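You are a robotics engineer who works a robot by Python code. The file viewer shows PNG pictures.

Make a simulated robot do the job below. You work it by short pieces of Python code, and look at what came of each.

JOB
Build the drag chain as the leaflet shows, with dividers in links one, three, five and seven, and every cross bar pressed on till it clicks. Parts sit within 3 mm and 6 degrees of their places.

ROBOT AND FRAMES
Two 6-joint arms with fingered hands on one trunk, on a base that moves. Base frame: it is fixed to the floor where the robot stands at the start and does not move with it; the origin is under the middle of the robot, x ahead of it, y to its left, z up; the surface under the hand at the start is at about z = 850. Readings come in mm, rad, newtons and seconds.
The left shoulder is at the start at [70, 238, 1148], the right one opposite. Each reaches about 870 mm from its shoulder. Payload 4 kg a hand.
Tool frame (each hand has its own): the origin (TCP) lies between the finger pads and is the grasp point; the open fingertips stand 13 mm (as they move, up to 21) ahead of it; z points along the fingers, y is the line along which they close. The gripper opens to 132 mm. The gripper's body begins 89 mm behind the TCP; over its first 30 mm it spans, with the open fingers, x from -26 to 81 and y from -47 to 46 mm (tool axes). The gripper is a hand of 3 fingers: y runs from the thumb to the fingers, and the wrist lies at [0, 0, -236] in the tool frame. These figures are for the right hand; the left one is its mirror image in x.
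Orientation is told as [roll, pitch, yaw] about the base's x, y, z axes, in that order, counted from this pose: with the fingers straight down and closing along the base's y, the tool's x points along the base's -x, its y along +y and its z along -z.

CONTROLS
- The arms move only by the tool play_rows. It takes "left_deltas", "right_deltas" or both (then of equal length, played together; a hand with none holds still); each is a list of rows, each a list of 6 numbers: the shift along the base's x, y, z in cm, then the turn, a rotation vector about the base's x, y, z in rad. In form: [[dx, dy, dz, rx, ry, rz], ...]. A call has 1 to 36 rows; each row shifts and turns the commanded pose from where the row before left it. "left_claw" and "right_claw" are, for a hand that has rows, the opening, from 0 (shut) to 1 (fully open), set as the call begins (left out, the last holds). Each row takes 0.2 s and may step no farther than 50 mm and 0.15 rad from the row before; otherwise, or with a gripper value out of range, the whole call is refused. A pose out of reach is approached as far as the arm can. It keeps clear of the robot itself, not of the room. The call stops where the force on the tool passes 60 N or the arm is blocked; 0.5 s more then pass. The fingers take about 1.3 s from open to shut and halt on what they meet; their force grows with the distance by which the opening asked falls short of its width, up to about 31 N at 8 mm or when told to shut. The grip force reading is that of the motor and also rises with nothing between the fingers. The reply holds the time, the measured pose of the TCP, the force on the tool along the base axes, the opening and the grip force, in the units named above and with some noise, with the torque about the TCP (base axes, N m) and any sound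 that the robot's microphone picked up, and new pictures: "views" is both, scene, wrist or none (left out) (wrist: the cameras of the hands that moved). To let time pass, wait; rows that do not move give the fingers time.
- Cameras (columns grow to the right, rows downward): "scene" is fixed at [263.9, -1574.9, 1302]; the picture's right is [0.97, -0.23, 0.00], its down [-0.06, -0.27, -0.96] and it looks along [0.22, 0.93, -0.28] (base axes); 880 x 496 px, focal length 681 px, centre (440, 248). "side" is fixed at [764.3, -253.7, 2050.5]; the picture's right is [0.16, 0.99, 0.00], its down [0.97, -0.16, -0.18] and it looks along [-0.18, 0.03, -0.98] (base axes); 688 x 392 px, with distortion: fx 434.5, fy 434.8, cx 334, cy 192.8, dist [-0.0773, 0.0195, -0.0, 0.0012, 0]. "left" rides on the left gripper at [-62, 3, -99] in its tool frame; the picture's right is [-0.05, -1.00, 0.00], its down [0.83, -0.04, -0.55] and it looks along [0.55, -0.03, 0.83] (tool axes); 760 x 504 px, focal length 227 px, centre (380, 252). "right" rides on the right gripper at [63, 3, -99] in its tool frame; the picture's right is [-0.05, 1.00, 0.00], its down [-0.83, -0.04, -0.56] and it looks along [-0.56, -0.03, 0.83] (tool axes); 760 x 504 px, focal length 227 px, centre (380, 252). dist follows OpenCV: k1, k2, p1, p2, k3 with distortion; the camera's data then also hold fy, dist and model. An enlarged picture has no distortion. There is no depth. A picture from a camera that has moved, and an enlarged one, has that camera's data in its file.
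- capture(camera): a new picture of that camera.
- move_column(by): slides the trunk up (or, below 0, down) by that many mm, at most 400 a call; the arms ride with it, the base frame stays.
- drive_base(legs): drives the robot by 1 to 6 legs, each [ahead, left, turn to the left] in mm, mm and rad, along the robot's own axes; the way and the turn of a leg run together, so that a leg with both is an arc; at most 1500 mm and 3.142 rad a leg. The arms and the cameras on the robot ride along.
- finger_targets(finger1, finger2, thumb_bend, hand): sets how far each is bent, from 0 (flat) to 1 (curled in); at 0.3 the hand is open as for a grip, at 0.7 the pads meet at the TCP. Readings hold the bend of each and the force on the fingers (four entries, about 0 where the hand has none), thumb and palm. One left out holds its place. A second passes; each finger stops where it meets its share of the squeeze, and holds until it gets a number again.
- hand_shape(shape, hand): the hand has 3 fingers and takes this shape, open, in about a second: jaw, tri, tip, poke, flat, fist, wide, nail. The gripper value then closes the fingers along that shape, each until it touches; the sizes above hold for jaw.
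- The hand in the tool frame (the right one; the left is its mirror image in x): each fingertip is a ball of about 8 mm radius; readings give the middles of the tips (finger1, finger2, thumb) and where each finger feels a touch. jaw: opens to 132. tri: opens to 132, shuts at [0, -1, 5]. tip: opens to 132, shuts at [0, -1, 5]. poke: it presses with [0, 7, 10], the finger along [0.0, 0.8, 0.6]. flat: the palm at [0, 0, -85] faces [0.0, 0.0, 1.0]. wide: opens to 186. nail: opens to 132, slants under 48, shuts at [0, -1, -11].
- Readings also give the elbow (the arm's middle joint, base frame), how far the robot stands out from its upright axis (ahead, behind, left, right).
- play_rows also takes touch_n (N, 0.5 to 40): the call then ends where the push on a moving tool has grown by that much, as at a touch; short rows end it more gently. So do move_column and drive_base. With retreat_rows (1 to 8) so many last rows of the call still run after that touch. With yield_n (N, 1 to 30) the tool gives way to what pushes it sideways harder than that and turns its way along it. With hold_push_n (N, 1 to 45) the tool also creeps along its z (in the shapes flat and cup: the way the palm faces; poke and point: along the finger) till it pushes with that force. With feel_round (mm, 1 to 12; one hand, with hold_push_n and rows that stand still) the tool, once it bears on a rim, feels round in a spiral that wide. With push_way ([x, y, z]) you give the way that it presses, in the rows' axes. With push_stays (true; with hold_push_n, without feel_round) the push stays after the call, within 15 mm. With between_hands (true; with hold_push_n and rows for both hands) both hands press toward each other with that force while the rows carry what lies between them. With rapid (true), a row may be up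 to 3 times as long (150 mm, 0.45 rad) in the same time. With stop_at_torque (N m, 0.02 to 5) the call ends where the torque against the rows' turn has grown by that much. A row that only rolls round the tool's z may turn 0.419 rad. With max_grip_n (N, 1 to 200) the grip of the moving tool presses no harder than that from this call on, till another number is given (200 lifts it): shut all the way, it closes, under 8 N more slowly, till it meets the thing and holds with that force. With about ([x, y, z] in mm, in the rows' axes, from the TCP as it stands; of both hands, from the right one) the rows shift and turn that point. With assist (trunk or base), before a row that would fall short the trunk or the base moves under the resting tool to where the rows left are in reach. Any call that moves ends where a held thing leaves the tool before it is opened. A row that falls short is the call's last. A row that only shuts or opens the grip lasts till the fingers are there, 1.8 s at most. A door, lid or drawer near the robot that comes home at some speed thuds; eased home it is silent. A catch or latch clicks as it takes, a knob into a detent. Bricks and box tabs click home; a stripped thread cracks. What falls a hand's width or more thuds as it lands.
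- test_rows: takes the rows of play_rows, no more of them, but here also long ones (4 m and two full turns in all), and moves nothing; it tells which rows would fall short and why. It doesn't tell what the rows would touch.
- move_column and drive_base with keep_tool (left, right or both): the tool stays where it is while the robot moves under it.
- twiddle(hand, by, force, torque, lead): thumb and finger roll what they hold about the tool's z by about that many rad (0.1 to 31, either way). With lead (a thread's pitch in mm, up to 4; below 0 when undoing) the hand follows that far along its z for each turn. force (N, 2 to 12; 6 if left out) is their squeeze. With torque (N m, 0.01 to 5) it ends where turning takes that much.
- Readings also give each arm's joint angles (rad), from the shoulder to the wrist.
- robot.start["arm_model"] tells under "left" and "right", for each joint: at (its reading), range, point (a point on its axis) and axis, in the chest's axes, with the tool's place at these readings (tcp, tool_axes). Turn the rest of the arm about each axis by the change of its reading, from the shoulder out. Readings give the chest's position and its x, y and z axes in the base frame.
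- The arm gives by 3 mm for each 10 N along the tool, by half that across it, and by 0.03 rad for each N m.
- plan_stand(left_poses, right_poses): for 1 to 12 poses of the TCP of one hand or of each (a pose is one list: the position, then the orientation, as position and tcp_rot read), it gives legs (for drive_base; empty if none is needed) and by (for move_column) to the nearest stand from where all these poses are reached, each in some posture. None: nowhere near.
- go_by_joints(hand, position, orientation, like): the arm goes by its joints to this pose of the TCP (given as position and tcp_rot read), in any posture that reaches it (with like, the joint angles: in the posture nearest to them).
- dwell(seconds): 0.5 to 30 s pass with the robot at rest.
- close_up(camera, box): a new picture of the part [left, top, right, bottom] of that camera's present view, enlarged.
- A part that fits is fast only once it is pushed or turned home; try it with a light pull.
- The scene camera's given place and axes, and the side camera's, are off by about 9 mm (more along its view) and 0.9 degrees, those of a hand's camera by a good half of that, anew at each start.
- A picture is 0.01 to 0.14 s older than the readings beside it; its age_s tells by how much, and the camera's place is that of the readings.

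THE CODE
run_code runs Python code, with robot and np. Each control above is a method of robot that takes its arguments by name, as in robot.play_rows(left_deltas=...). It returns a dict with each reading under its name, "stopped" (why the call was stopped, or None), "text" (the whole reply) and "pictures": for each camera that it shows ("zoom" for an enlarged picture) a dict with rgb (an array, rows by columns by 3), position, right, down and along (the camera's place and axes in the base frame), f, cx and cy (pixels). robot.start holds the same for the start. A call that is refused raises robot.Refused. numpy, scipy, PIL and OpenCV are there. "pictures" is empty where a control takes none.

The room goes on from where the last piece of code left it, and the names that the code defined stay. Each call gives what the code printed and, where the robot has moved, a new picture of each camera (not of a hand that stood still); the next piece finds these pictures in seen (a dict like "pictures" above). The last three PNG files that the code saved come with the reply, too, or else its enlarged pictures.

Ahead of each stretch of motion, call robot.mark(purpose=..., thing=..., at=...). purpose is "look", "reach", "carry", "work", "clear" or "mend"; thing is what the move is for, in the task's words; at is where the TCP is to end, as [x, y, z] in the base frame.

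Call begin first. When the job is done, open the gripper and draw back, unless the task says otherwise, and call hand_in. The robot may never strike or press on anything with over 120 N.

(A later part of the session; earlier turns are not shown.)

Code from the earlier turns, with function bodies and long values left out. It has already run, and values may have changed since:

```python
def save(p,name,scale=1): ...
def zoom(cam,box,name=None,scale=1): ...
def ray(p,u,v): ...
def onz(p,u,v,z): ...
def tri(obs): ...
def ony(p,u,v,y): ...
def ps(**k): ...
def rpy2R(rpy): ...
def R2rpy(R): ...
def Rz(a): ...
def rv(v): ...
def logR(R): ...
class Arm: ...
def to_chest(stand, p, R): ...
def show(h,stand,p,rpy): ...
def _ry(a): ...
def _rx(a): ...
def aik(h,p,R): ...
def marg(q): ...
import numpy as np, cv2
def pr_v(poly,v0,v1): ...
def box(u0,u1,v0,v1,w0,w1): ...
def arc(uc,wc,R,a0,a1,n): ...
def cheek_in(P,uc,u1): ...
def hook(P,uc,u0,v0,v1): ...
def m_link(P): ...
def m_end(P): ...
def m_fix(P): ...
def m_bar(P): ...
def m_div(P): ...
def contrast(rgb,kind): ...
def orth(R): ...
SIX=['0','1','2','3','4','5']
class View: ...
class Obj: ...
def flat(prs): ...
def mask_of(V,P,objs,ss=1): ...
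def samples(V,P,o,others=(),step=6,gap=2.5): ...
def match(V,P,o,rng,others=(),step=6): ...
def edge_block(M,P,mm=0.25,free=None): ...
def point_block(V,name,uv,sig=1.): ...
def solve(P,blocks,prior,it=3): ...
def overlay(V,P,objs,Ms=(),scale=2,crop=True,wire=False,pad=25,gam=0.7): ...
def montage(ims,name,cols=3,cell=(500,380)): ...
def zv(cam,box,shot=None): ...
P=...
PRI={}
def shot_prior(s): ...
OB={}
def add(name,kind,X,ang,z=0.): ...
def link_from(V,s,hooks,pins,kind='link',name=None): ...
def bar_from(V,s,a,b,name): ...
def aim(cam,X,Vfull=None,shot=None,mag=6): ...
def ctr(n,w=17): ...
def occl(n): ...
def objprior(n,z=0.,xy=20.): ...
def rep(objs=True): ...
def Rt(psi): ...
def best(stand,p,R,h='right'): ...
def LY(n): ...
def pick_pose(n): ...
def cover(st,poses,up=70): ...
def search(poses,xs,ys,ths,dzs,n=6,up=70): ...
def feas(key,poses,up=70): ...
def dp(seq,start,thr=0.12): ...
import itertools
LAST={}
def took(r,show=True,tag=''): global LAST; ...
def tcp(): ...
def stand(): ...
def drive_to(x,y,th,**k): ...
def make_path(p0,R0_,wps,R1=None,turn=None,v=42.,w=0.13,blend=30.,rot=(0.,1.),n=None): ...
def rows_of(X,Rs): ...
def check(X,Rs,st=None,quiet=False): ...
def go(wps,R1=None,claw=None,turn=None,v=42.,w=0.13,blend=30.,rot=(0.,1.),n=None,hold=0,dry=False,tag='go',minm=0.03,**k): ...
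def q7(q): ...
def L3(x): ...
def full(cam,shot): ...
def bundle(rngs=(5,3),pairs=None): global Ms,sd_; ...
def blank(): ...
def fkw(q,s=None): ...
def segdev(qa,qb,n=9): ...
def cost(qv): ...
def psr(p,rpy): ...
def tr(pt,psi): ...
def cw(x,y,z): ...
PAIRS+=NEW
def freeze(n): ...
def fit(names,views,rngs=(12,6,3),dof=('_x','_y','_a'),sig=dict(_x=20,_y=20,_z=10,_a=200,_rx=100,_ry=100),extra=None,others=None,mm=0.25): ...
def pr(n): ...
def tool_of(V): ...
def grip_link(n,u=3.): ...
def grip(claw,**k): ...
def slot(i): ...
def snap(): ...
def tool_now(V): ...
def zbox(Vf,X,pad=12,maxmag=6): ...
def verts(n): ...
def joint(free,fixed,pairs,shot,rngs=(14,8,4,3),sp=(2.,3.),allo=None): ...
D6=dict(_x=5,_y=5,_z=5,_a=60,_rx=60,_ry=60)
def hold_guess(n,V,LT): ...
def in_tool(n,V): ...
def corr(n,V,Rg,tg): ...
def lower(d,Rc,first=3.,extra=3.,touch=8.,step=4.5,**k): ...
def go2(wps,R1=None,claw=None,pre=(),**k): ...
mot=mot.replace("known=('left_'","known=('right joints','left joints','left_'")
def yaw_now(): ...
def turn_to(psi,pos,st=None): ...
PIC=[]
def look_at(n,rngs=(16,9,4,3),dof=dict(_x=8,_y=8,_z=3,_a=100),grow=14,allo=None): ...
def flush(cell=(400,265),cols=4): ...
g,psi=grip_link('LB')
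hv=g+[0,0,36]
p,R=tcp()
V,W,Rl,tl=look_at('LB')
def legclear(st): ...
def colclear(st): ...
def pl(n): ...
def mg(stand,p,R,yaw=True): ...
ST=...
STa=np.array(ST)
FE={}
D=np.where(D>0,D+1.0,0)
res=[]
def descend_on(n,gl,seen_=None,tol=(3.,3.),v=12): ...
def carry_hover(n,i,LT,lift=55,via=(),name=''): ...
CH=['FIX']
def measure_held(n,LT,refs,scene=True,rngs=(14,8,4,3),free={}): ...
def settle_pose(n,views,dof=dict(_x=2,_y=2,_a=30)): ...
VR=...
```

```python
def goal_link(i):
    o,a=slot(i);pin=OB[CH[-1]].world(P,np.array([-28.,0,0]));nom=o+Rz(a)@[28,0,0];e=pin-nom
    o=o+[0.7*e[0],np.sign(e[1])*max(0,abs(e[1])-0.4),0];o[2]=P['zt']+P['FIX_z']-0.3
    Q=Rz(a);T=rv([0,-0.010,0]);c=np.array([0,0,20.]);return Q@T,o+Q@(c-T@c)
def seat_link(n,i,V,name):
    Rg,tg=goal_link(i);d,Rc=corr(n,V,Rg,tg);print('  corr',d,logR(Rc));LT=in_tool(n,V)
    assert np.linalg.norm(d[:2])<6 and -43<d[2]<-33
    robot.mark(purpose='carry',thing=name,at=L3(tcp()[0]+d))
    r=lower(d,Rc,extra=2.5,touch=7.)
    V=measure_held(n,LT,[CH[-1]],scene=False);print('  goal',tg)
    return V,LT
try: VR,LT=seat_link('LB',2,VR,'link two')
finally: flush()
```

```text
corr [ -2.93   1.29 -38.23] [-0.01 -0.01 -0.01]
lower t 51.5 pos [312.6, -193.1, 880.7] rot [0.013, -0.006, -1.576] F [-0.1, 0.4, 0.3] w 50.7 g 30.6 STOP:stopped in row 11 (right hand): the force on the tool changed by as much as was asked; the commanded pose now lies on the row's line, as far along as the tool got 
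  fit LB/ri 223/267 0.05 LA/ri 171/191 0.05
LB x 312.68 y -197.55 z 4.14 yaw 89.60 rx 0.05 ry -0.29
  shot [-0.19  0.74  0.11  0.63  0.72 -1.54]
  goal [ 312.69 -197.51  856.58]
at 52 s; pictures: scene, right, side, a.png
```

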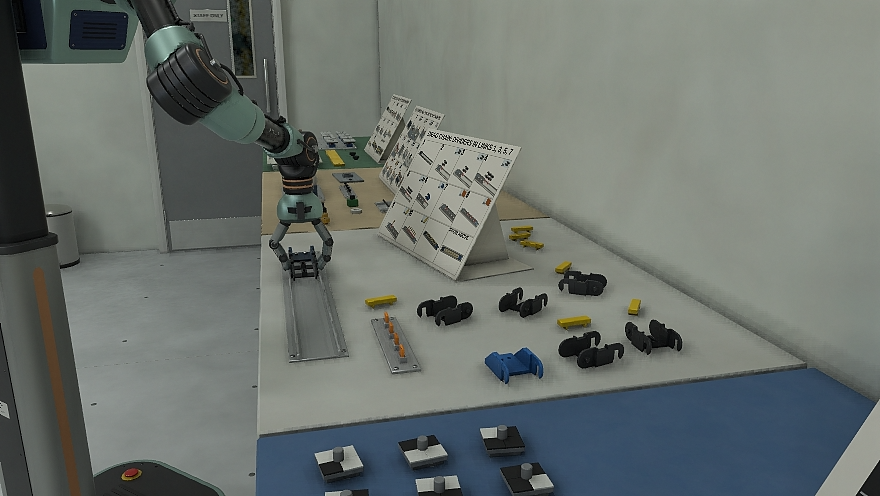

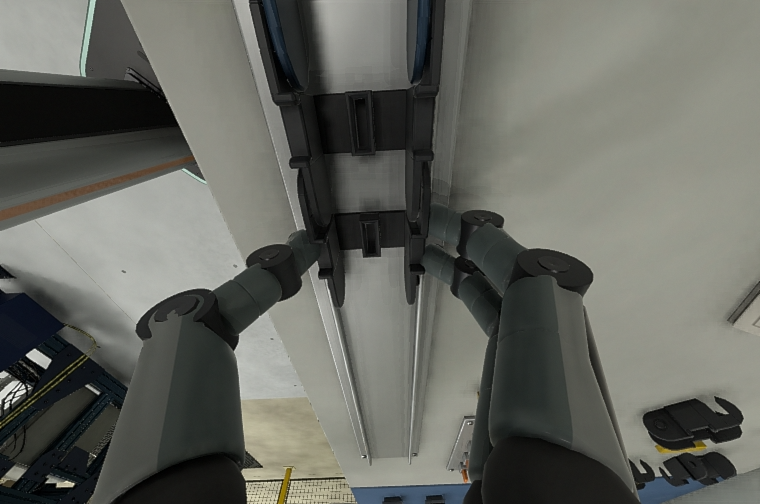

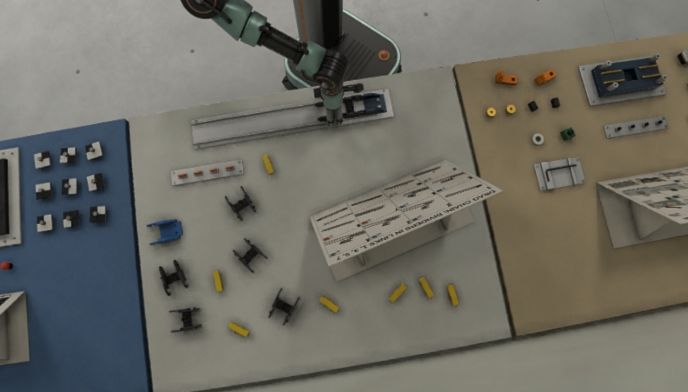

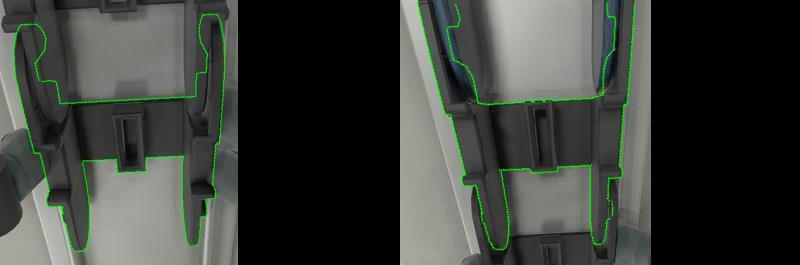

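```python
c1=np.mean([[P['RS%d_%s'%(i,k)] for k in 'xy'] for i in(1,2)],0);c2=np.mean([[P['RS%d_%s'%(i,k)] for k in 'xy'] for i in(3,4)],0);print(c1,c2,np.degrees(np.arctan2(*(c1-c2)[::-1])),np.degrees(P['FIX_a']/1e3),slot(8))
ST=[(x,y,np.radians(th),1449) for th in (0,10,20,30,37,45) for x in range(-200,251,25) for y in range(-600,26,25) if colclear((x,0,np.radians(th)))>=35 and legclear(np.array((x,y,np.radians(th))))>45]
STa=np.array(ST);print(len(ST));FE={}
for n in 'LC LD LE LF LG END'.split(): feas(n,[pick_pose(n)],55)
for i in range(3,9): feas('p%d'%i,[pl(i)],55)
D=np.linalg.norm(STa[:,None,:2]-STa[None,:,:2],axis=2)/400+abs(STa[:,None,2]-STa[None,:,2])/0.7;D=np.where(D>0,D+1.0,0)
res=[]
for perm in itertools.permutations('LC LD LE LF LG'.split()):
    seq=sum([[n,'p%d'%(i+3)] for i,n in enumerate(perm)],[])+['END','p8']
    tot,path=dp(seq,np.array(stand()[:3]),0.11);res.append((tot,seq,path))
res.sort(key=lambda r:r[0])
for tot,seq,path in res[:4]:
    print(round(tot,2),[(k,int(ST[i][0]),int(ST[i][1]),round(np.degrees(ST[i][2])),float(FE[k][i].round(2))) for k,i in zip(seq,path)])
blank()
```

```text
[313.23 -32.03] [ 310.9  -591.57] 89.76218543058904 89.82133847460088 (array([ 311.59, -533.7 ,  856.88]), np.float64(1.5676780949300464))
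2140
7.63 [('LG', 100, -250, 45, 0.23), ('p3', -50, -275, 45, 0.21), ('LD', -50, -275, 45, 0.15), ('p4', -50, -275, 45, 0.25), ('LF', 100, -525, 45, 0.12), ('p5', -75, -425, 45, 0.16), ('LC', -75, -425, 45, 0.32), ('p6', -75, -425, 45, 0.28), ('LE', -25, -500, 45, 0.17), ('p7', -100, -550, 45, 0.2), ('END', -100, -550, 45, 0.12), ('p8', -100, -550, 45, 0.26)]
7.66 [('LG', 100, -250, 45, 0.23), ('p3', -50, -275, 45, 0.21), ('LD', -50, -275, 45, 0.15), ('p4', -50, -275, 45, 0.25), ('LE', -25, -475, 45, 0.13), ('p5', -75, -425, 45, 0.16), ('LC', -75, -425, 45, 0.32), ('p6', -75, -425, 45, 0.28), ('LF', 100, -525, 45, 0.12), ('p7', -100, -550, 45, 0.2), ('END', -100, -550, 45, 0.12), ('p8', -100, -550, 45, 0.26)]
7.76 [('LG', 100, -250, 45, 0.23), ('p3', -50, -275, 45, 0.21), ('LD', -50, -275, 45, 0.15), ('p4', -50, -275, 45, 0.25), ('LF', 100, -525, 45, 0.12), ('p5', -75, -425, 45, 0.16), ('LE', -25, -500, 45, 0.17), ('p6', -125, -550, 45, 0.12), ('LC', -125, -550, 45, 0.4), ('p7', -125, -550, 45, 0.2), ('END', -125, -550, 45, 0.11), ('p8', -125, -550, 45, 0.26)]
7.79 [('LG', 100, -275, 45, 0.28), ('p3', -125, -375, 45, 0.14), ('LC', -125, -375, 45, 0.22), ('p4', -125, -375, 45, 0.21), ('LE', -25, -475, 45, 0.13), ('p5', -50, -400, 45, 0.15), ('LD', -50, -400, 45, 0.31), ('p6', -50, -400, 45, 0.26), ('LF', 100, -525, 45, 0.12), ('p7', -100, -550, 45, 0.2), ('END', -100, -550, 45, 0.12), ('p8', -100, -550, 45, 0.26)]
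at 52 s; pictures: none, as the robot has not moved
```

```python
P['FIX_a']=np.radians(89.78)*1e3
Ws=zv('side',[300,150,510,285]);Wc=zv('scene',[370,120,530,290])
def tri2(obs):
    A=np.zeros((3,3));b=np.zeros(3)
    for V,u,v in obs: o,d=V.ray(P,u,v);M=np.eye(3)-np.outer(d,d);A+=M;b+=M@o
    X=np.linalg.solve(A,b);return X,max(np.linalg.norm(np.cross(X-V.ray(P,u,v)[0],V.ray(P,u,v)[1])) for V,u,v in obs)
LC_={}
for k,(a,b) in dict(br=((70,191),(457,466)),bl=((457,30),(226,333)),tl=((622,116),(372,25)),tr=((125,331),(646,79)),kr=((146,376),(684,434))).items():
    LC_[k],e=tri2([(Ws,*a),(Wc,*b)]);print(k,LC_[k],round(e,1))
LC_['kl']=Ws.onz(P,540,207,855);print(LC_['kl'])
from scipy.spatial import cKDTree
def quad(a,b,c,d,n=70,m=50): 
    s,t=np.meshgrid(np.linspace(0,1,n),np.linspace(0,1,m));s=s.ravel()[:,None];t=t.ravel()[:,None]
    return (a*(1-s)+b*s)*(1-t)+(d*(1-s)+c*s)*t
L=LC_;ribr=L['kr']*0.85+L['br']*0.15;ribl=L['kl']*0.85+L['bl']*0.15
mid=lambda a,b,t:a*(1-t)+b*t
pts=[quad(L['br'],L['bl'],L['tl'],L['tr']),quad(L['br'],L['bl'],L['kl'],L['kr'])]
for t in(0.2,0.8): pts.append(quad(mid(L['br'],L['bl'],t),mid(ribr,ribl,t),mid(L['tr'],L['tl'],t),mid(L['tr'],L['tl'],t),30,40))
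LEAF=cKDTree(np.vstack(pts))
HANDS=np.array([[0,0,-236,48],[0,0,-200,45],[0,0,-160,45],[0,0,-120,48],[70,3,-105,24],[-35,0,-115,20]]+[[x,sg*y,z,r] for sg in(1,-1) for x in(-12,12) for y,z,r in((46,5,12),(60,-20,13),(62,-50,14),(40,-80,14))],float)
def body(st,p,R):
    q,el=best(st,p,R);sh=Rz(st[2])@[68.8,-237.6,0]+[st[0],st[1],st[3]];w=p-236*R[:,2];t=np.linspace(0,1,9)[:,None]
    return np.vstack([np.c_[HANDS[:,:3]@R.T+p,HANDS[:,3]],np.c_[el+(w-el)*t,np.linspace(60,45,9)],np.c_[sh+(el-sh)*t,np.full(9,60)]])
def leafclear(st,p,R):
    B=body(st,p,R);return (LEAF.query(B[:,:3])[0]-B[:,3]).min()
_check=check
def check(X,Rs,st=None,quiet=False,need=25):
    m=_check(X,Rs,st,quiet)
    if m>0:
        c=min(leafclear(st or stand(),x,R) for x,R in zip(X,Rs))
        if c<80 or not quiet: print('  leaflet clearance %.0f'%c)
        if c<need: return -2
    return m
def drive_check(to,st=None,pose=None):
    s=np.array(st or stand());p,R=pose or tcp();pc,Rc=to_chest(s,p,R);out=[]
    for t in np.linspace(0,1,12):
        u=s+(np.r_[to,s[3]]-s)*t;out.append((leafclear(u,Rz(u[2])@pc+[u[0],u[1],u[3]],Rz(u[2])@Rc),legclear(u[:3]),colclear(u[:3])))
    out=np.min(out,0);print('  drive clearances (leaflet, legs, column)',out.round(),'hand ends at',(Rz(u[2])@pc+[u[0],u[1],u[3]]).round());return out.min()
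def drive(to,need=25):
    assert drive_check(to)>need
    r=drive_to(*to)
    if r['stopped']: raise RuntimeError(r['stopped'])
    return r
p,R=tcp();TH=0.785
drive_check((100,-275,TH),pose=(p+[0,0,46],R))
g,psi=grip_link('LG');X,Rs=make_path(np.array([575,-398,926.]),R,[[700,-440,926],g+[0,0,36]],Rt(psi),rot=(0,0.6),blend=60);check(X,Rs,(100,-275,TH,1449))
blank()
```

```text
br [ 607.02 -306.02  858.79] 0.8
bl [510.9  101.4  856.95] 0.4
tl [ 653.6   136.2  1116.02] 2.2
tr [ 752.59 -270.28 1117.4 ] 0.5
kr [ 793.46 -262.4   853.93] 0.0
[698.54 143.49 855.  ]
  drive clearances (leaflet, legs, column) [ 63. 170. 102.] hand ends at [ 574. -394.  927.]
  rows 15 margins [0.42 0.98 0.47 1.78 0.65 1.74] jump 0.22 elbow zmin 1237
  leaflet clearance 71
at 52 s; pictures: none, as the robot has not moved
```

```python
def release(n,name,claw=0.56,up=46):
    robot.mark(purpose='clear',thing=name,at=L3(tcp()[0]+[0,0,up]))
    grip(claw);p,R=tcp();go2([p+[0,0,up]],v=22)
def check_side(n):
    W=aim('side',ctr(n));k=dict(P)
    try: joint({n:dict(_x=10,_y=10,_a=100)},[],[(W,[n])],None,(8,4));print('  side says',n,'moved',np.array([P[n+d]-k[n+d] for d in('_x','_y','_a')]))
    finally: P.update(k)
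def reach_link(n,name,via=(),rot=(0.,0.9),u=3.,claw=None,lift=False):
    g,psi=grip_link(n,u);hv=g+[0,0,36];robot.mark(purpose='reach',thing=name,at=L3(g));p,R=tcp();zc=P['zt']+25+52
    w=([np.r_[p[:2],zc+8]] if lift else [])+list(via)+[np.r_[hv[:2],zc],hv]
    return go2(w,Rt(psi),turn=turn_to(psi,hv),v=38,w=0.145,blend=([22] if lift else [])+[60]*len(via)+[14],rot=rot,hold=1,claw=claw)
def pick_link(n,u=3.):
    s=look_at(n);V,W=s[:2]
    if np.linalg.norm(s[3]-OB[n].pose(P)[1])<3 and n in sum([ns for _,ns in PAIRS],[]):
        PAIRS.append((W,[n]));PRI.update({V.shot+'_%d'%k:(0.,0.8 if k<3 else 1.3) for k in range(6)})
    freeze(n);LT=descend_on(n,np.array([u,0,25]),s)
    r=grip(0.);assert 48<r['right_grip_width']<58
    return LT
try:
    release('LB','link two');CH.append('LB')
    robot.mark(purpose='reach',thing='link three',at=L3(grip_link('LG')[0]))
    drive((100,-275,TH))
    settle_pose('LB',[aim('side',ctr('LB')),aim('scene',ctr('LB'))])
    reach_link('LG','link three',via=[[700,-440,927]],rot=(0,0.6))
    LT=pick_link('LG')
finally: flush()
```

```text
grip t 52.7 pos [312.5, -193.1, 880.6] rot [0.013, -0.006, -1.576] F [-0.9, 0.4, -0.1] w 72.6 g 0.0  
go(m0.44) t 53.7 pos [311.4, -194.6, 928.0] rot [0.014, -0.008, -1.576] F [0.1, -0.2, 0.4] w 72.9 g 0.0  
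  drive clearances (leaflet, legs, column) [ 65. 170. 102.] hand ends at [ 573. -396.  928.]
drive t 56.4 pos [571.0, -395.8, 926.7] rot [0.011, -0.005, -1.579] F [-0.2, 0.0, 0.3] w 72.9 g 0.0  
  stand [  99.4  -275.3     0.78 1450.3 ] [96.4, -272.4, 0.78]
  fit LB/si 81/104 0.19 LB/sc 119/124 0.21
LB x 312.29 y -197.23 z 4.18 yaw 89.46 rx 0.00 ry 0.00
  leaflet clearance 70
go(m0.44) t 59.6 pos [832.9, -409.4, 912.8] rot [0.001, 0.0, -0.622] F [-0.1, -1.0, -1.3] w 72.9 g 0.0  
  fit LG/ri 272/319 0.08
  seen LG moved [-1.61  0.82 -0.64 -0.93]
  shift [  1.23  -1.13 -34.08] turn [-0.  0. -0.]
go(m0.65) t 60.8 pos [833.8, -411.9, 880.3] rot [0.005, 0.0, -0.624] F [0.1, 0.1, 0.2] w 72.9 g 0.0  
  fit LG/ri 273/319 0.07
  seen LG moved [ 0.41  0.49 -1.34 -0.78]
  grip point in tool [0.08 0.71 0.97]
grip t 62.4 pos [833.9, -412.1, 880.2] rot [0.005, 0.0, -0.624] F [0.3, 0.2, -0.2] w 50.4 g 31.1
at 62 s; pictures: scene, right, left, side, a.png
```

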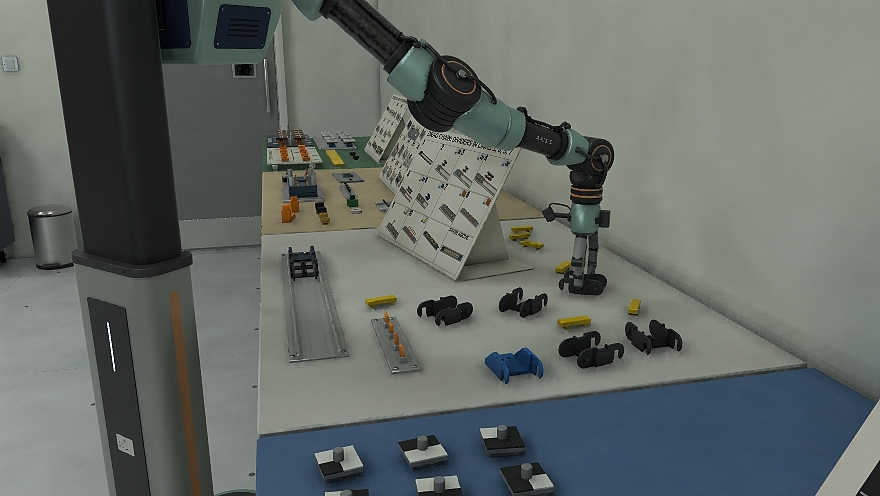

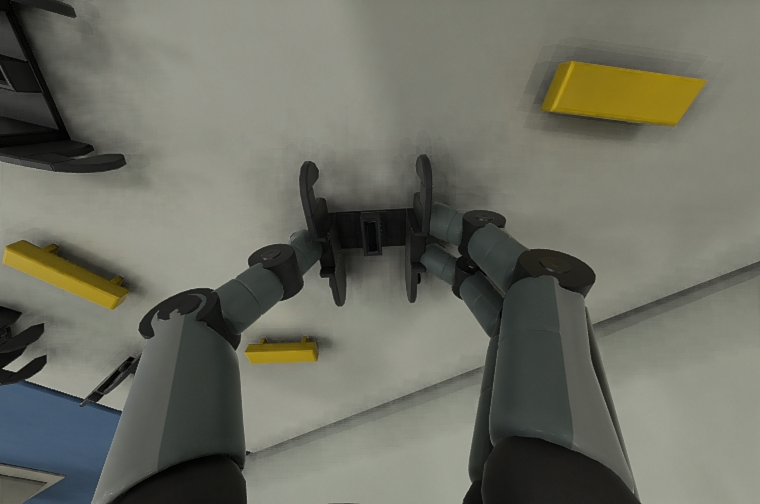

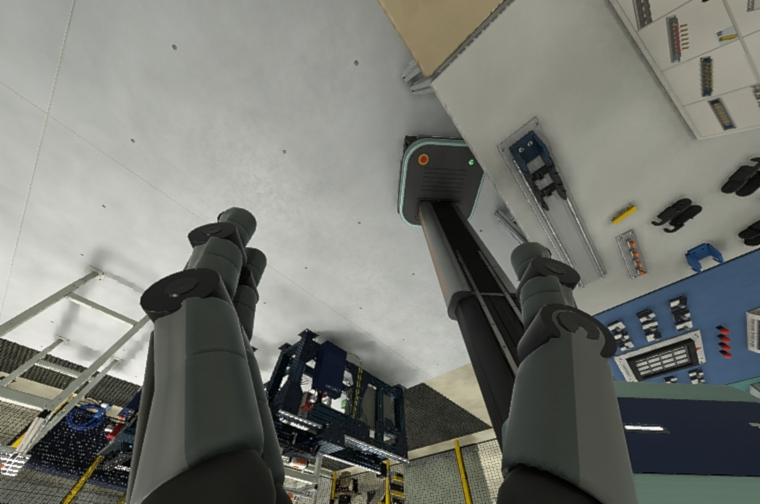

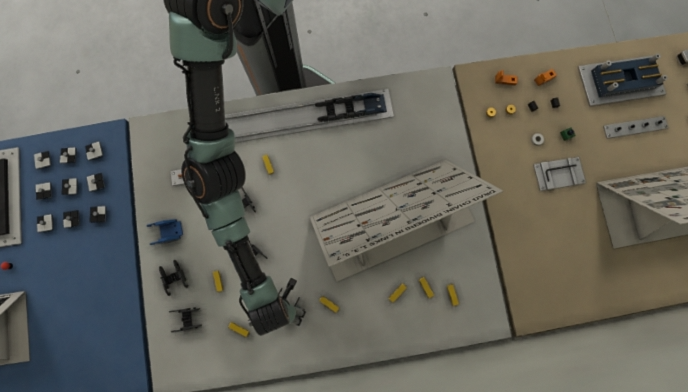

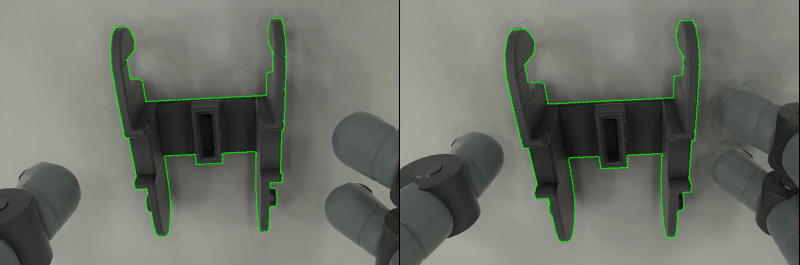

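```python
def lift(name,to,up=55):
    robot.mark(purpose='carry',thing=name,at=L3(to));p,R=tcp();go2([p+[0,0,up]],v=24)
def place_link(n,i,LT,name,via=()):
    carry_hover(n,i,LT,via=via,name=name)
    assert 48<LAST['right_grip_width']<58
    V=measure_held(n,LT,[CH[-1]],scene=False)
    V,LT=seat_link(n,i,V,name);Rg,tg=goal_link(i);e=OB[n].pose(P)[1]-tg;print('  error',e)
    if abs(e[2])>1.0 or np.linalg.norm(e[:2])>1.3: raise RuntimeError('not seated')
try:
    lift('link three',pl(3)[0])
    drive((-50,-275,TH))
    place_link('LG',3,LT,'link three',via=[[545,-405,933]])
finally: flush()
```

```text
go(m0.60) t 63.6 pos [833.9, -413.1, 935.0] rot [-0.003, 0.003, -0.622] F [0.5, 0.3, 0.4] w 50.4 g 31.2  
  drive clearances (leaflet, legs, column) [ 59. 168. 104.] hand ends at [ 686. -411.  935.]
drive t 65.6 pos [684.4, -415.1, 936.0] rot [0.0, 0.0, -0.619] F [1.0, 0.8, -1.0] w 50.4 g 31.0  
  stand [ -52.5  -277.8     0.78 1448.4 ] [-55.5, -277.3, 0.787]
  leaflet clearance 55
go(m0.20) t 69.4 pos [312.7, -250.8, 919.9] rot [0.003, -0.005, -1.572] F [0.7, -0.8, 0.1] w 50.3 g 30.6  
  fit LG/ri 285/329 0.07 LB/ri 216/243 0.08
LG x 313.79 y -253.43 z 41.50 yaw 89.83 rx 0.80 ry -0.11
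  shot [-1.11 -0.17 -0.74  0.4   0.44 -0.46]
  corr [ -1.82  -0.24 -37.61] [ 0.01 -0.01 -0.  ]
lower t 72.6 pos [311.7, -251.1, 880.4] rot [0.016, 0.003, -1.572] F [0.8, 0.6, 2.4] w 50.3 g 31.0 STOP:stopped in row 11 (right hand): the force on the tool changed by as much as was asked; the commanded pose now lies on the row's line, as far along as the tool got 
  fit LG/ri 225/269 0.05 LB/ri 165/187 0.06
LG x 311.63 y -253.85 z 3.99 yaw 89.66 rx 0.10 ry -0.47
  shot [-0.87  0.22 -0.06  0.99  1.33 -2.15]
  goal [ 312.05 -253.43  856.58]
  error [-0.45 -0.25  0.11]
at 73 s; pictures: scene, right, left, side, a.png
```

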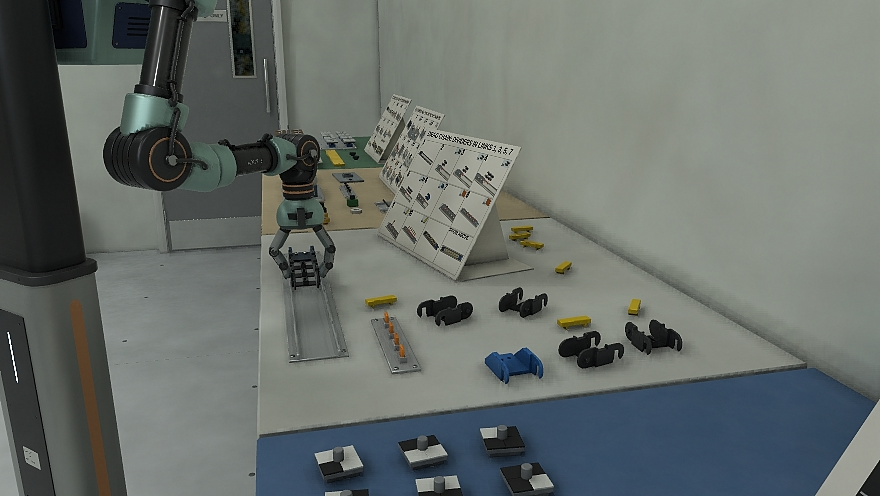

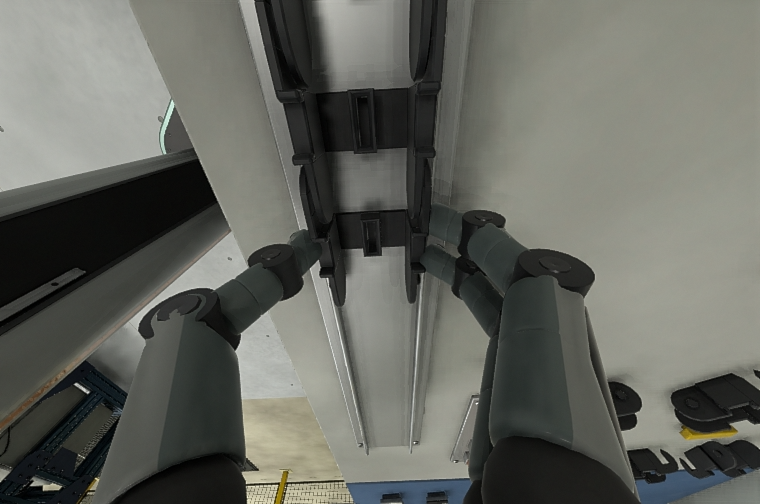

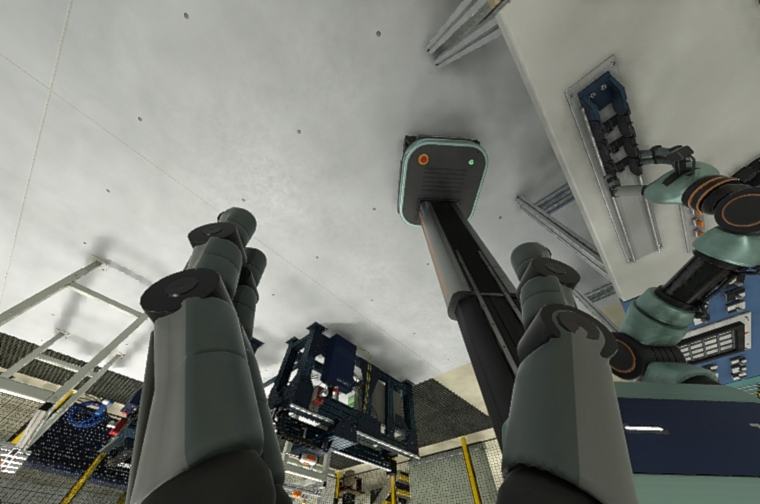

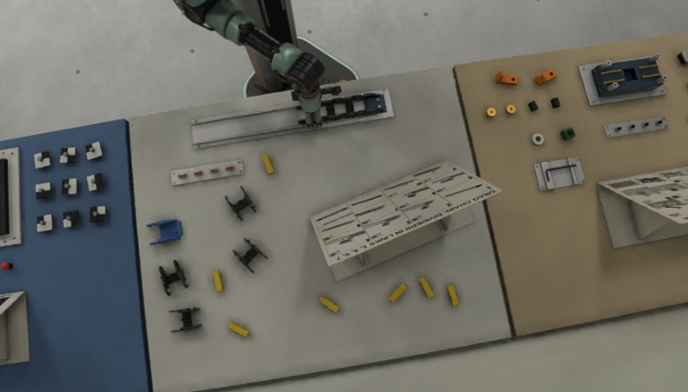

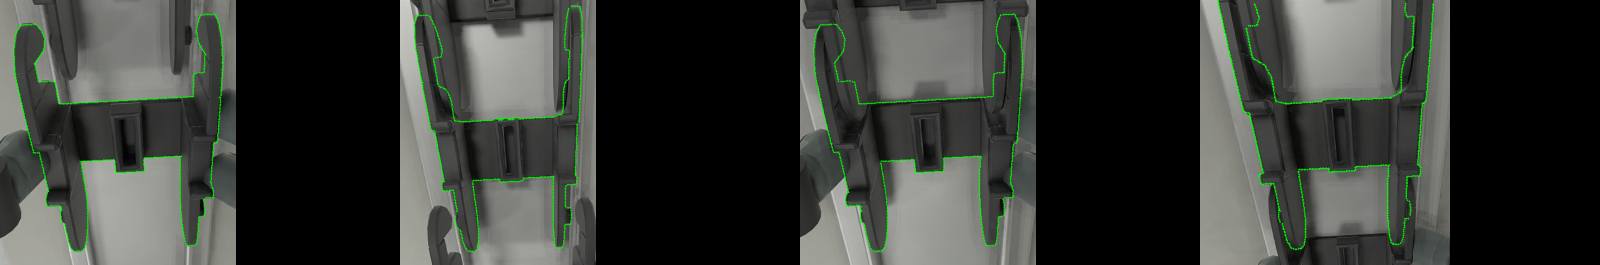

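```python
def let_go(n,name,claw=0.56):
    robot.mark(purpose='clear',thing=name,at=L3(tcp()[0]+[0,0,50]));grip(claw);CH.append(n)
def resettle(n,scene=True):
    k=dict(P);settle_pose(n,[aim('side',ctr(n))]+([aim('scene',ctr(n))] if scene else []))
    d=np.array([P[n+x]-k[n+x] for x in('_x','_y','_a')]);print('  since release',d)
    if np.linalg.norm(d[:2])>2: raise RuntimeError('link shifted')
    for x in('_x','_y','_a'): P[n+x]=(P[n+x]+k[n+x])/2
try:
    let_go('LG','link three')
    reach_link('LD','link four',lift=True,rot=(0.15,0.9))
    resettle('LG')
    LT=pick_link('LD')
    place_link('LD',4,LT,'link four')
finally: flush(cell=(260,200),cols=6)
```

```text
grip t 73.8 pos [310.7, -250.9, 879.9] rot [0.014, 0.003, -1.574] F [0.6, -0.2, -0.4] w 72.4 g 0.0  
go(m0.19) t 77.8 pos [686.2, -482.1, 914.8] rot [-0.004, 0.006, -2.488] F [0.5, -0.1, 1.0] w 72.5 g 0.1  
  fit LG/si 84/105 0.19 LG/sc 130/133 0.23
LG x 311.69 y -253.71 z 4.18 yaw 89.69 rx 0.00 ry 0.00
  since release [0.06 0.14 0.55]
  fit LD/ri 253/318 0.07
  seen LD moved [ 0.51 -0.64  0.11  0.5 ]
  shift [  0.85  -0.17 -36.96] turn [-0.  0.  0.]
go(m0.56) t 79.3 pos [687.0, -482.1, 877.4] rot [0.003, -0.002, -2.487] F [0.7, 0.2, -0.7] w 72.5 g 0.0  
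  fit LD/ri 254/322 0.07
  seen LD moved [-0.13 -1.3  -0.67 -0.45]
  grip point in tool [-1.69  0.15  0.27]
grip t 80.6 pos [687.3, -482.5, 877.5] rot [0.003, -0.002, -2.488] F [0.2, 0.7, 0.1] w 51.2 g 31.3  
go(m0.27) t 84.7 pos [311.5, -305.0, 919.5] rot [0.0, 0.002, -1.574] F [-0.7, 0.3, 0.1] w 50.1 g 31.5  
  fit LD/ri 294/337 0.07 LG/ri 209/256 0.07
LD x 312.52 y -309.31 z 42.74 yaw 89.45 rx 0.78 ry -0.59
  shot [ 0.21 -0.35  0.08  0.85 -0.24 -1.16]
  corr [ -0.99  -0.4  -38.88] [-0.   -0.01  0.01]
lower t 87.7 pos [310.9, -306.7, 880.6] rot [0.011, -0.001, -1.573] F [0.5, -0.6, 0.0] w 50.2 g 30.6 STOP:stopped in row 11 (right hand): the force on the tool changed by as much as was asked; the commanded pose now lies on the row's line, as far along as the tool got 
  fit LD/ri 224/269 0.05 LG/ri 165/189 0.06
LD x 311.50 y -310.28 z 4.34 yaw 89.60 rx 0.24 ry -0.47
  shot [-0.48 -0.5  -1.58  0.69 -2.07  1.81]
  goal [ 311.61 -309.51  856.58]
  error [-0.19 -0.61  0.46]
at 88 s; pictures: scene, right, side, a.png
```

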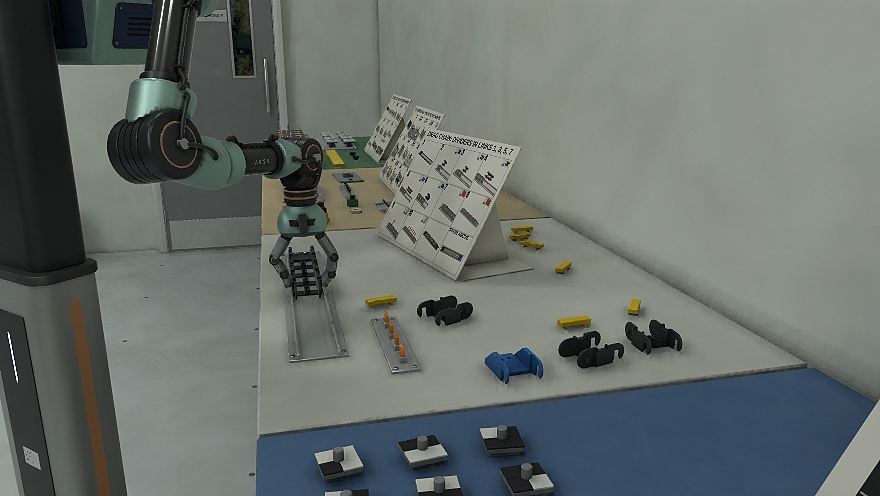

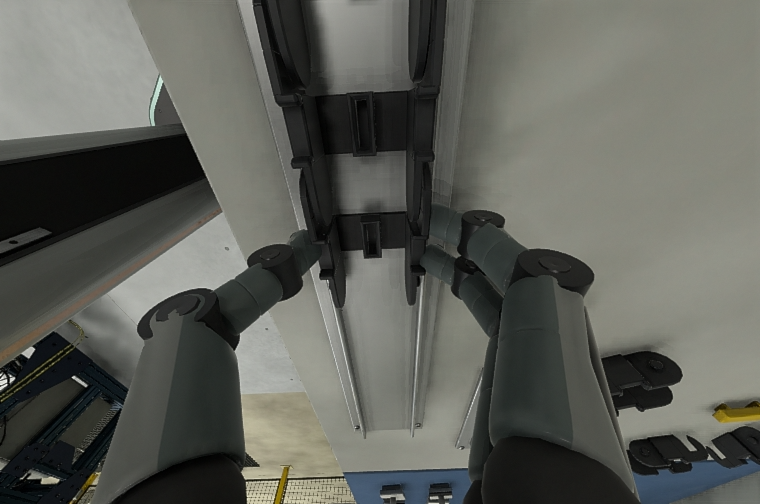

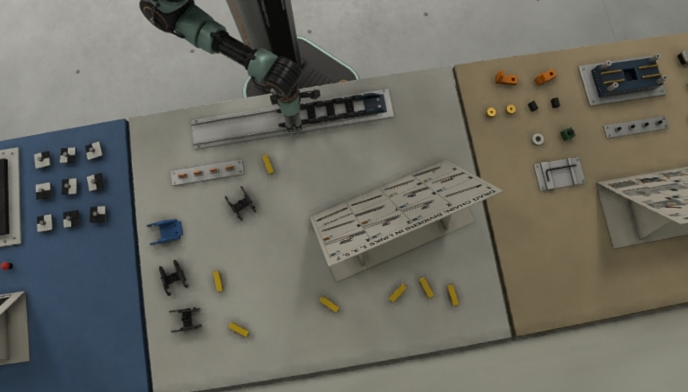

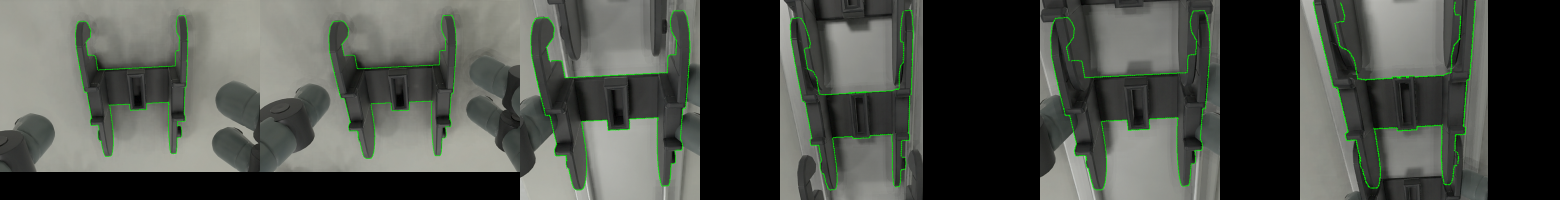

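```python
try:
    let_go('LD','link four');p,R=tcp();go2([p+[0,0,50]],v=22)
    robot.mark(purpose='reach',thing='link five',at=L3(grip_link('LF')[0]))
    drive((100,-522,0.80))
    resettle('LD')
    g,psi=grip_link('LF');print(best(stand(),g,Rt(psi))[0])
    reach_link('LF','link five',rot=(0.,0.95))
    LT=pick_link('LF')
finally: flush()
```

```text
grip t 88.9 pos [310.5, -306.8, 880.7] rot [0.009, -0.001, -1.573] F [0.1, 0.8, -0.5] w 72.6 g 0.0  
go(m0.27) t 90.3 pos [310.1, -305.1, 931.7] rot [0.009, -0.001, -1.573] F [-0.3, -0.5, 0.7] w 73.2 g 0.0  
  drive clearances (leaflet, legs, column) [202.  65. 100.] hand ends at [ 462. -543.  932.]
drive t 92.8 pos [461.9, -552.6, 930.9] rot [0.009, -0.001, -1.575] F [-0.2, 0.4, 0.3] w 73.2 g 0.0  
  stand [  98.5  -524.      0.78 1449.2 ] [100.5, -525.6, 0.784]
  fit LD/si 83/106 0.21 LD/sc 115/118 0.17
LD x 311.36 y -310.55 z 4.18 yaw 89.50 rx 0.00 ry 0.00
  since release [-0.14 -0.27 -1.65]
[ 0.29  0.75  0.76  0.76 -1.25 -2.9 ]
go(m0.19) t 98.7 pos [827.1, -683.1, 912.9] rot [0.005, -0.002, 1.556] F [0.1, -1.1, -0.6] w 73.2 g 0.1  
  fit LF/ri 276/315 0.07
  seen LF moved [-1.08 -1.2  -0.49  1.59]
  shift [ -0.84  -2.05 -34.46] turn [ 0.   -0.01  0.01]
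go(m0.10) t 99.9 pos [824.6, -686.5, 878.8] rot [-0.001, 0.003, 1.563] F [0.6, 0.5, -0.6] w 73.2 g 0.1  
  fit LF/ri 300/333 0.08
  seen LF moved [-0.79 -1.44 -0.54 -0.6 ]
  grip point in tool [-0.78 -0.17 -0.15]
grip t 101.6 pos [824.7, -686.8, 878.8] rot [-0.003, 0.003, 1.563] F [-0.5, -0.3, -0.4] w 50.5 g 30.6
at 102 s; pictures: scene, right, left, side, a.png
```

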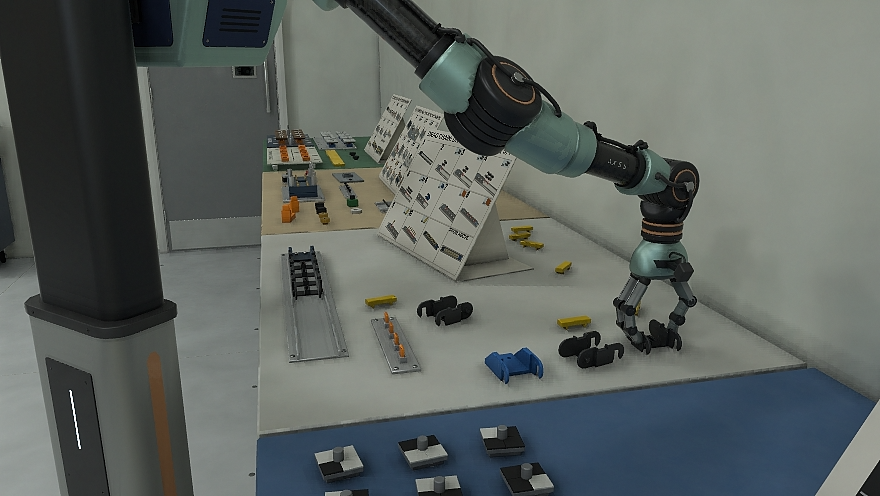

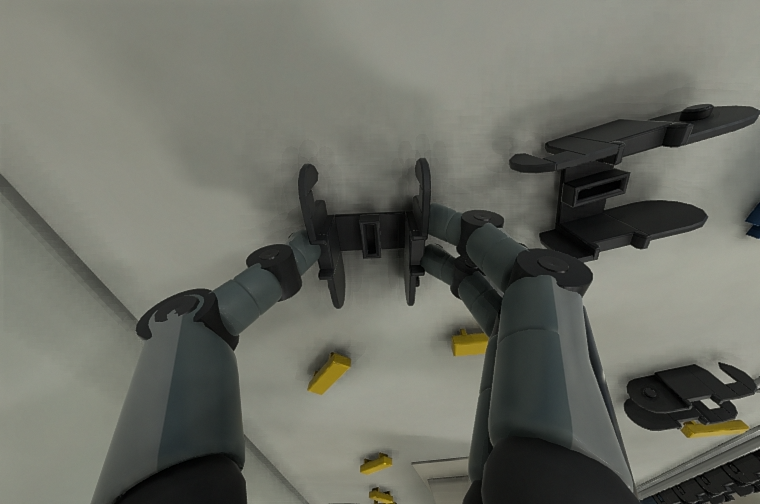

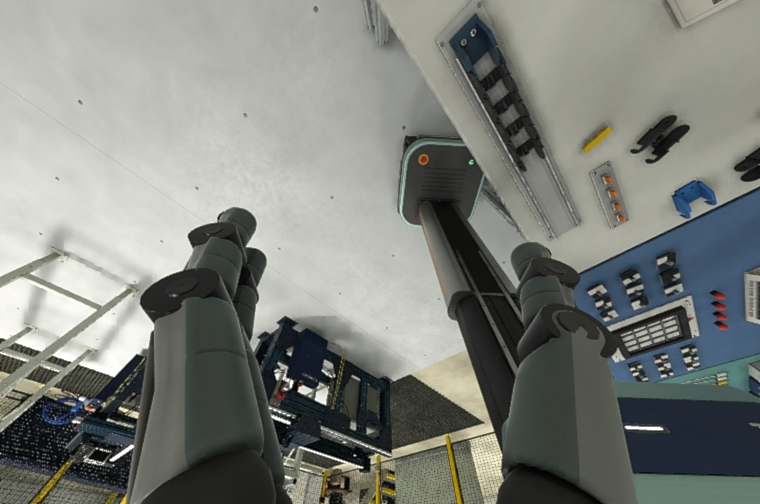

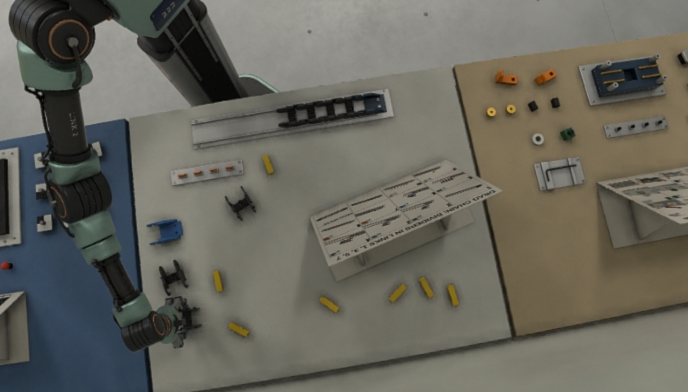

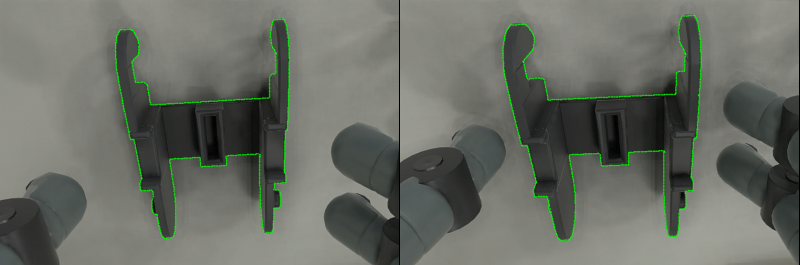

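```python
_corr=corr
def seat_link(n,i,V,name):
    Rg,tg=goal_link(i);d,Rc=corr(n,V,Rg,tg);d[1]+=0.35;print('  corr',d,logR(Rc));LT=in_tool(n,V)
    assert np.linalg.norm(d[:2])<7 and -43<d[2]<-33
    robot.mark(purpose='carry',thing=name,at=L3(tcp()[0]+d))
    r=lower(d,Rc,extra=2.5,touch=7.)
    V=measure_held(n,LT,[CH[-1]],scene=False)
    return V,LT
try:
    lift('link five',pl(5)[0])
    drive((-75,-420,TH))
    place_link('LF',5,LT,'link five')
finally: flush(cell=(260,200),cols=6)
```

```text
go(m0.11) t 102.8 pos [824.9, -685.6, 932.9] rot [-0.003, 0.003, 1.563] F [-0.1, 0.7, -0.5] w 50.5 g 31.1  
  drive clearances (leaflet, legs, column) [245.  66. 103.] hand ends at [ 651. -580.  933.]
drive t 105.0 pos [651.5, -588.8, 934.1] rot [-0.006, 0.005, 1.562] F [-0.2, -0.3, 0.2] w 50.5 g 30.6  
  stand [ -73.4  -423.2     0.78 1448.6 ] [-73.0, -427.7, 0.783]
go(m0.15) t 110.9 pos [312.7, -360.8, 919.0] rot [0.0, -0.002, -1.572] F [0.4, 0.8, -0.4] w 50.6 g 30.8  
  fit LF/ri 294/335 0.08 LD/ri 223/256 0.08
LF x 313.00 y -365.07 z 41.18 yaw 89.68 rx 0.31 ry -0.11
  shot [-0.48  0.33 -0.17  0.95 -1.02  0.64]
  corr [ -1.68  -0.63 -37.27] [ 0.01 -0.01  0.  ]
lower t 113.9 pos [311.1, -361.3, 880.4] rot [0.004, 0.007, -1.572] F [0.2, 0.4, 0.9] w 50.4 g 31.5 STOP:stopped in row 11 (right hand): the force on the tool changed by as much as was asked; the commanded pose now lies on the row's line, as far along as the tool got 
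  fit LF/ri 227/270 0.06 LD/ri 173/196 0.06
LF x 311.69 y -365.89 z 4.23 yaw 89.57 rx 0.01 ry -0.27
  shot [-0.93 -1.06 -0.02  0.7  -0.4   0.17]
  error [0.34 0.02 0.35]
at 114 s; pictures: scene, right, left, side, a.png
```

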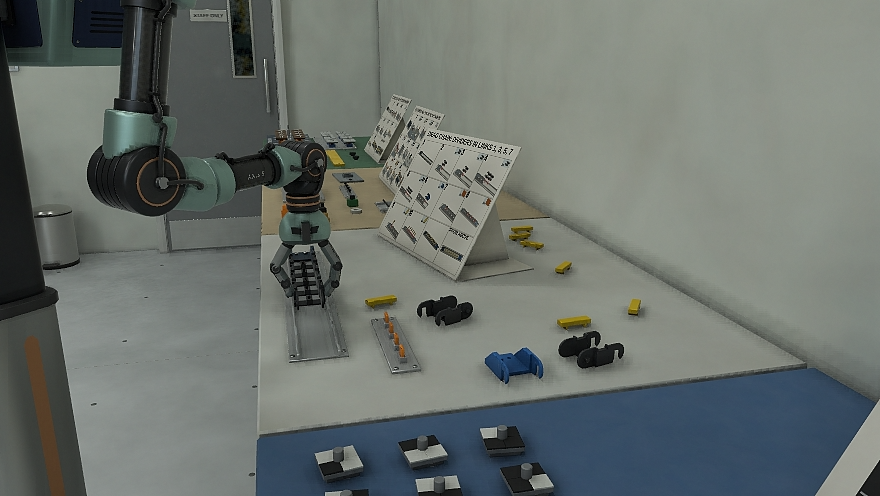

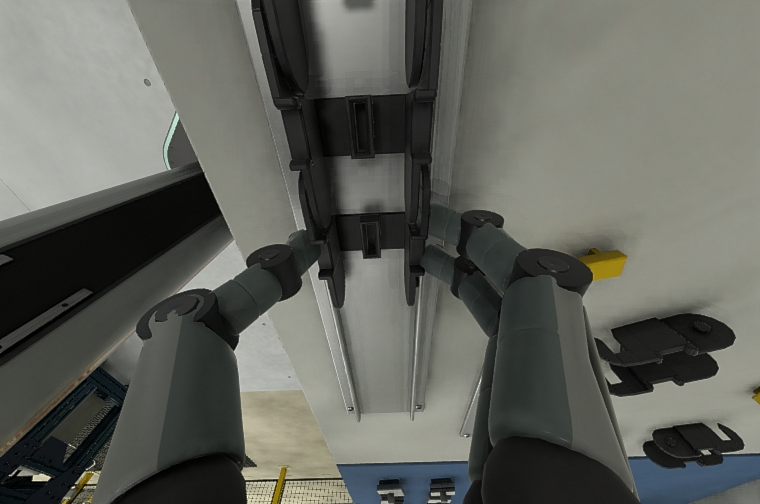

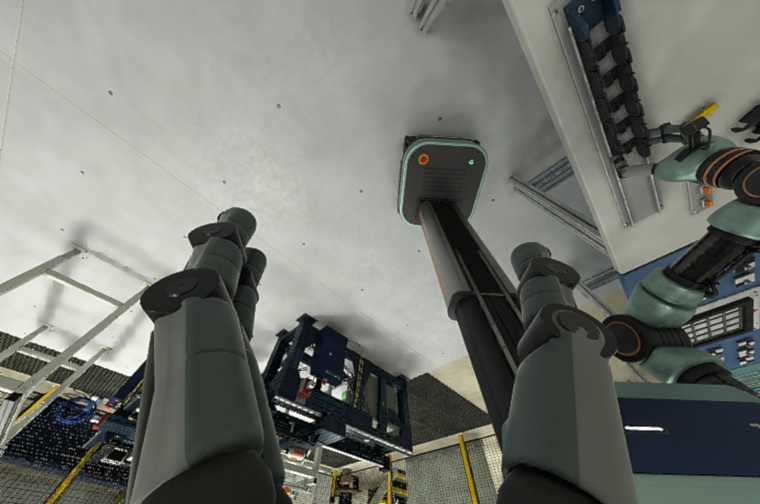

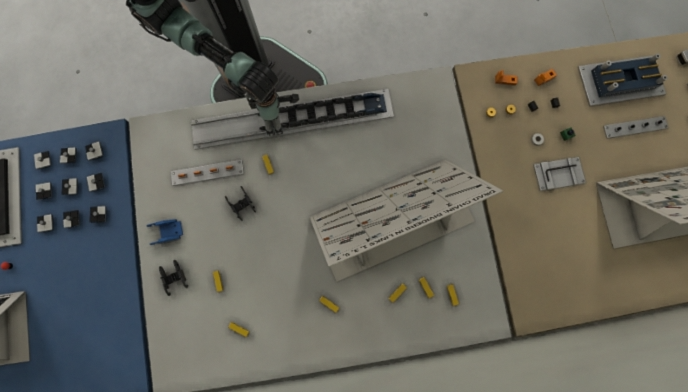

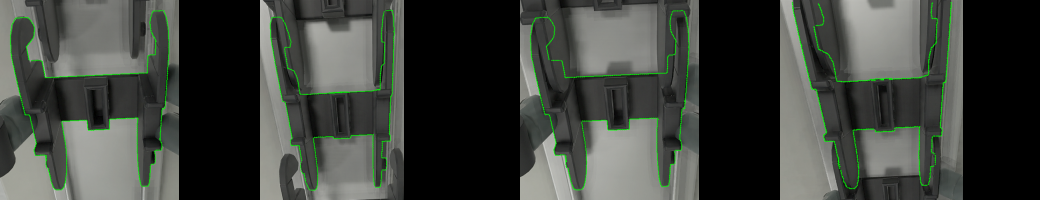

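```python
try:
    let_go('LF','link five')
    reach_link('LC','link six',lift=True,rot=(0.12,0.95))
    resettle('LF')
    LT=pick_link('LC')
    place_link('LC',6,LT,'link six')
finally: flush(cell=(260,200),cols=6)
```

```text
grip t 115.4 pos [310.8, -361.5, 879.9] rot [0.002, 0.007, -1.572] F [0.3, 0.1, 0.2] w 74.0 g 0.1  
go(m0.15) t 119.9 pos [538.7, -491.8, 915.3] rot [0.005, 0.002, 0.416] F [-1.1, 0.4, -0.4] w 74.6 g 0.1  
  fit LF/si 79/103 0.21 LF/sc 107/110 0.19
LF x 311.60 y -365.69 z 4.18 yaw 89.61 rx 0.00 ry 0.00
  since release [-0.09  0.2   0.68]
  fit LC/ri 285/316 0.08
  seen LC moved [-1.25  0.45  0.24 -0.57]
  shift [ -1.86   1.48 -36.31] turn [-0.01 -0.   -0.  ]
go(m0.55) t 121.2 pos [534.5, -490.1, 878.1] rot [-0.001, -0.004, 0.41] F [-0.3, 0.2, 0.0] w 74.6 g 0.1  
  fit LC/ri 306/335 0.08
  seen LC moved [-1.26 -0.18  0.14 -0.69]
  grip point in tool [-0.65 -1.31  0.53]
grip t 123.0 pos [534.6, -490.1, 878.4] rot [-0.003, -0.004, 0.41] F [0.1, -0.1, -0.7] w 50.3 g 30.9  
go(m0.29) t 127.7 pos [312.0, -417.6, 920.0] rot [0.001, -0.003, -1.577] F [-0.6, -0.4, -0.4] w 50.1 g 31.0  
  fit LC/ri 289/336 0.07 LF/ri 206/242 0.07
LC x 313.30 y -421.89 z 41.87 yaw 89.59 rx 0.81 ry -0.58
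  shot [-0.12 -0.25 -1.62  0.53 -0.82  0.12]
  corr [ -1.94   0.53 -38.01] [-0.   -0.01  0.  ]
lower t 130.6 pos [310.2, -416.6, 880.9] rot [0.016, 0.0, -1.576] F [0.8, 0.5, 1.6] w 50.1 g 31.2 STOP:stopped in row 11 (right hand): the force on the tool changed by as much as was asked; the commanded pose now lies on the row's line, as far along as the tool got 
  fit LC/ri 223/267 0.05 LF/ri 173/191 0.04
LC x 311.56 y -421.53 z 4.16 yaw 89.59 rx -0.00 ry -0.32
  shot [-1.02  0.83 -0.2   0.88 -0.63  0.19]
  error [0.12 0.09 0.29]
at 131 s; pictures: scene, right, side, a.png
```

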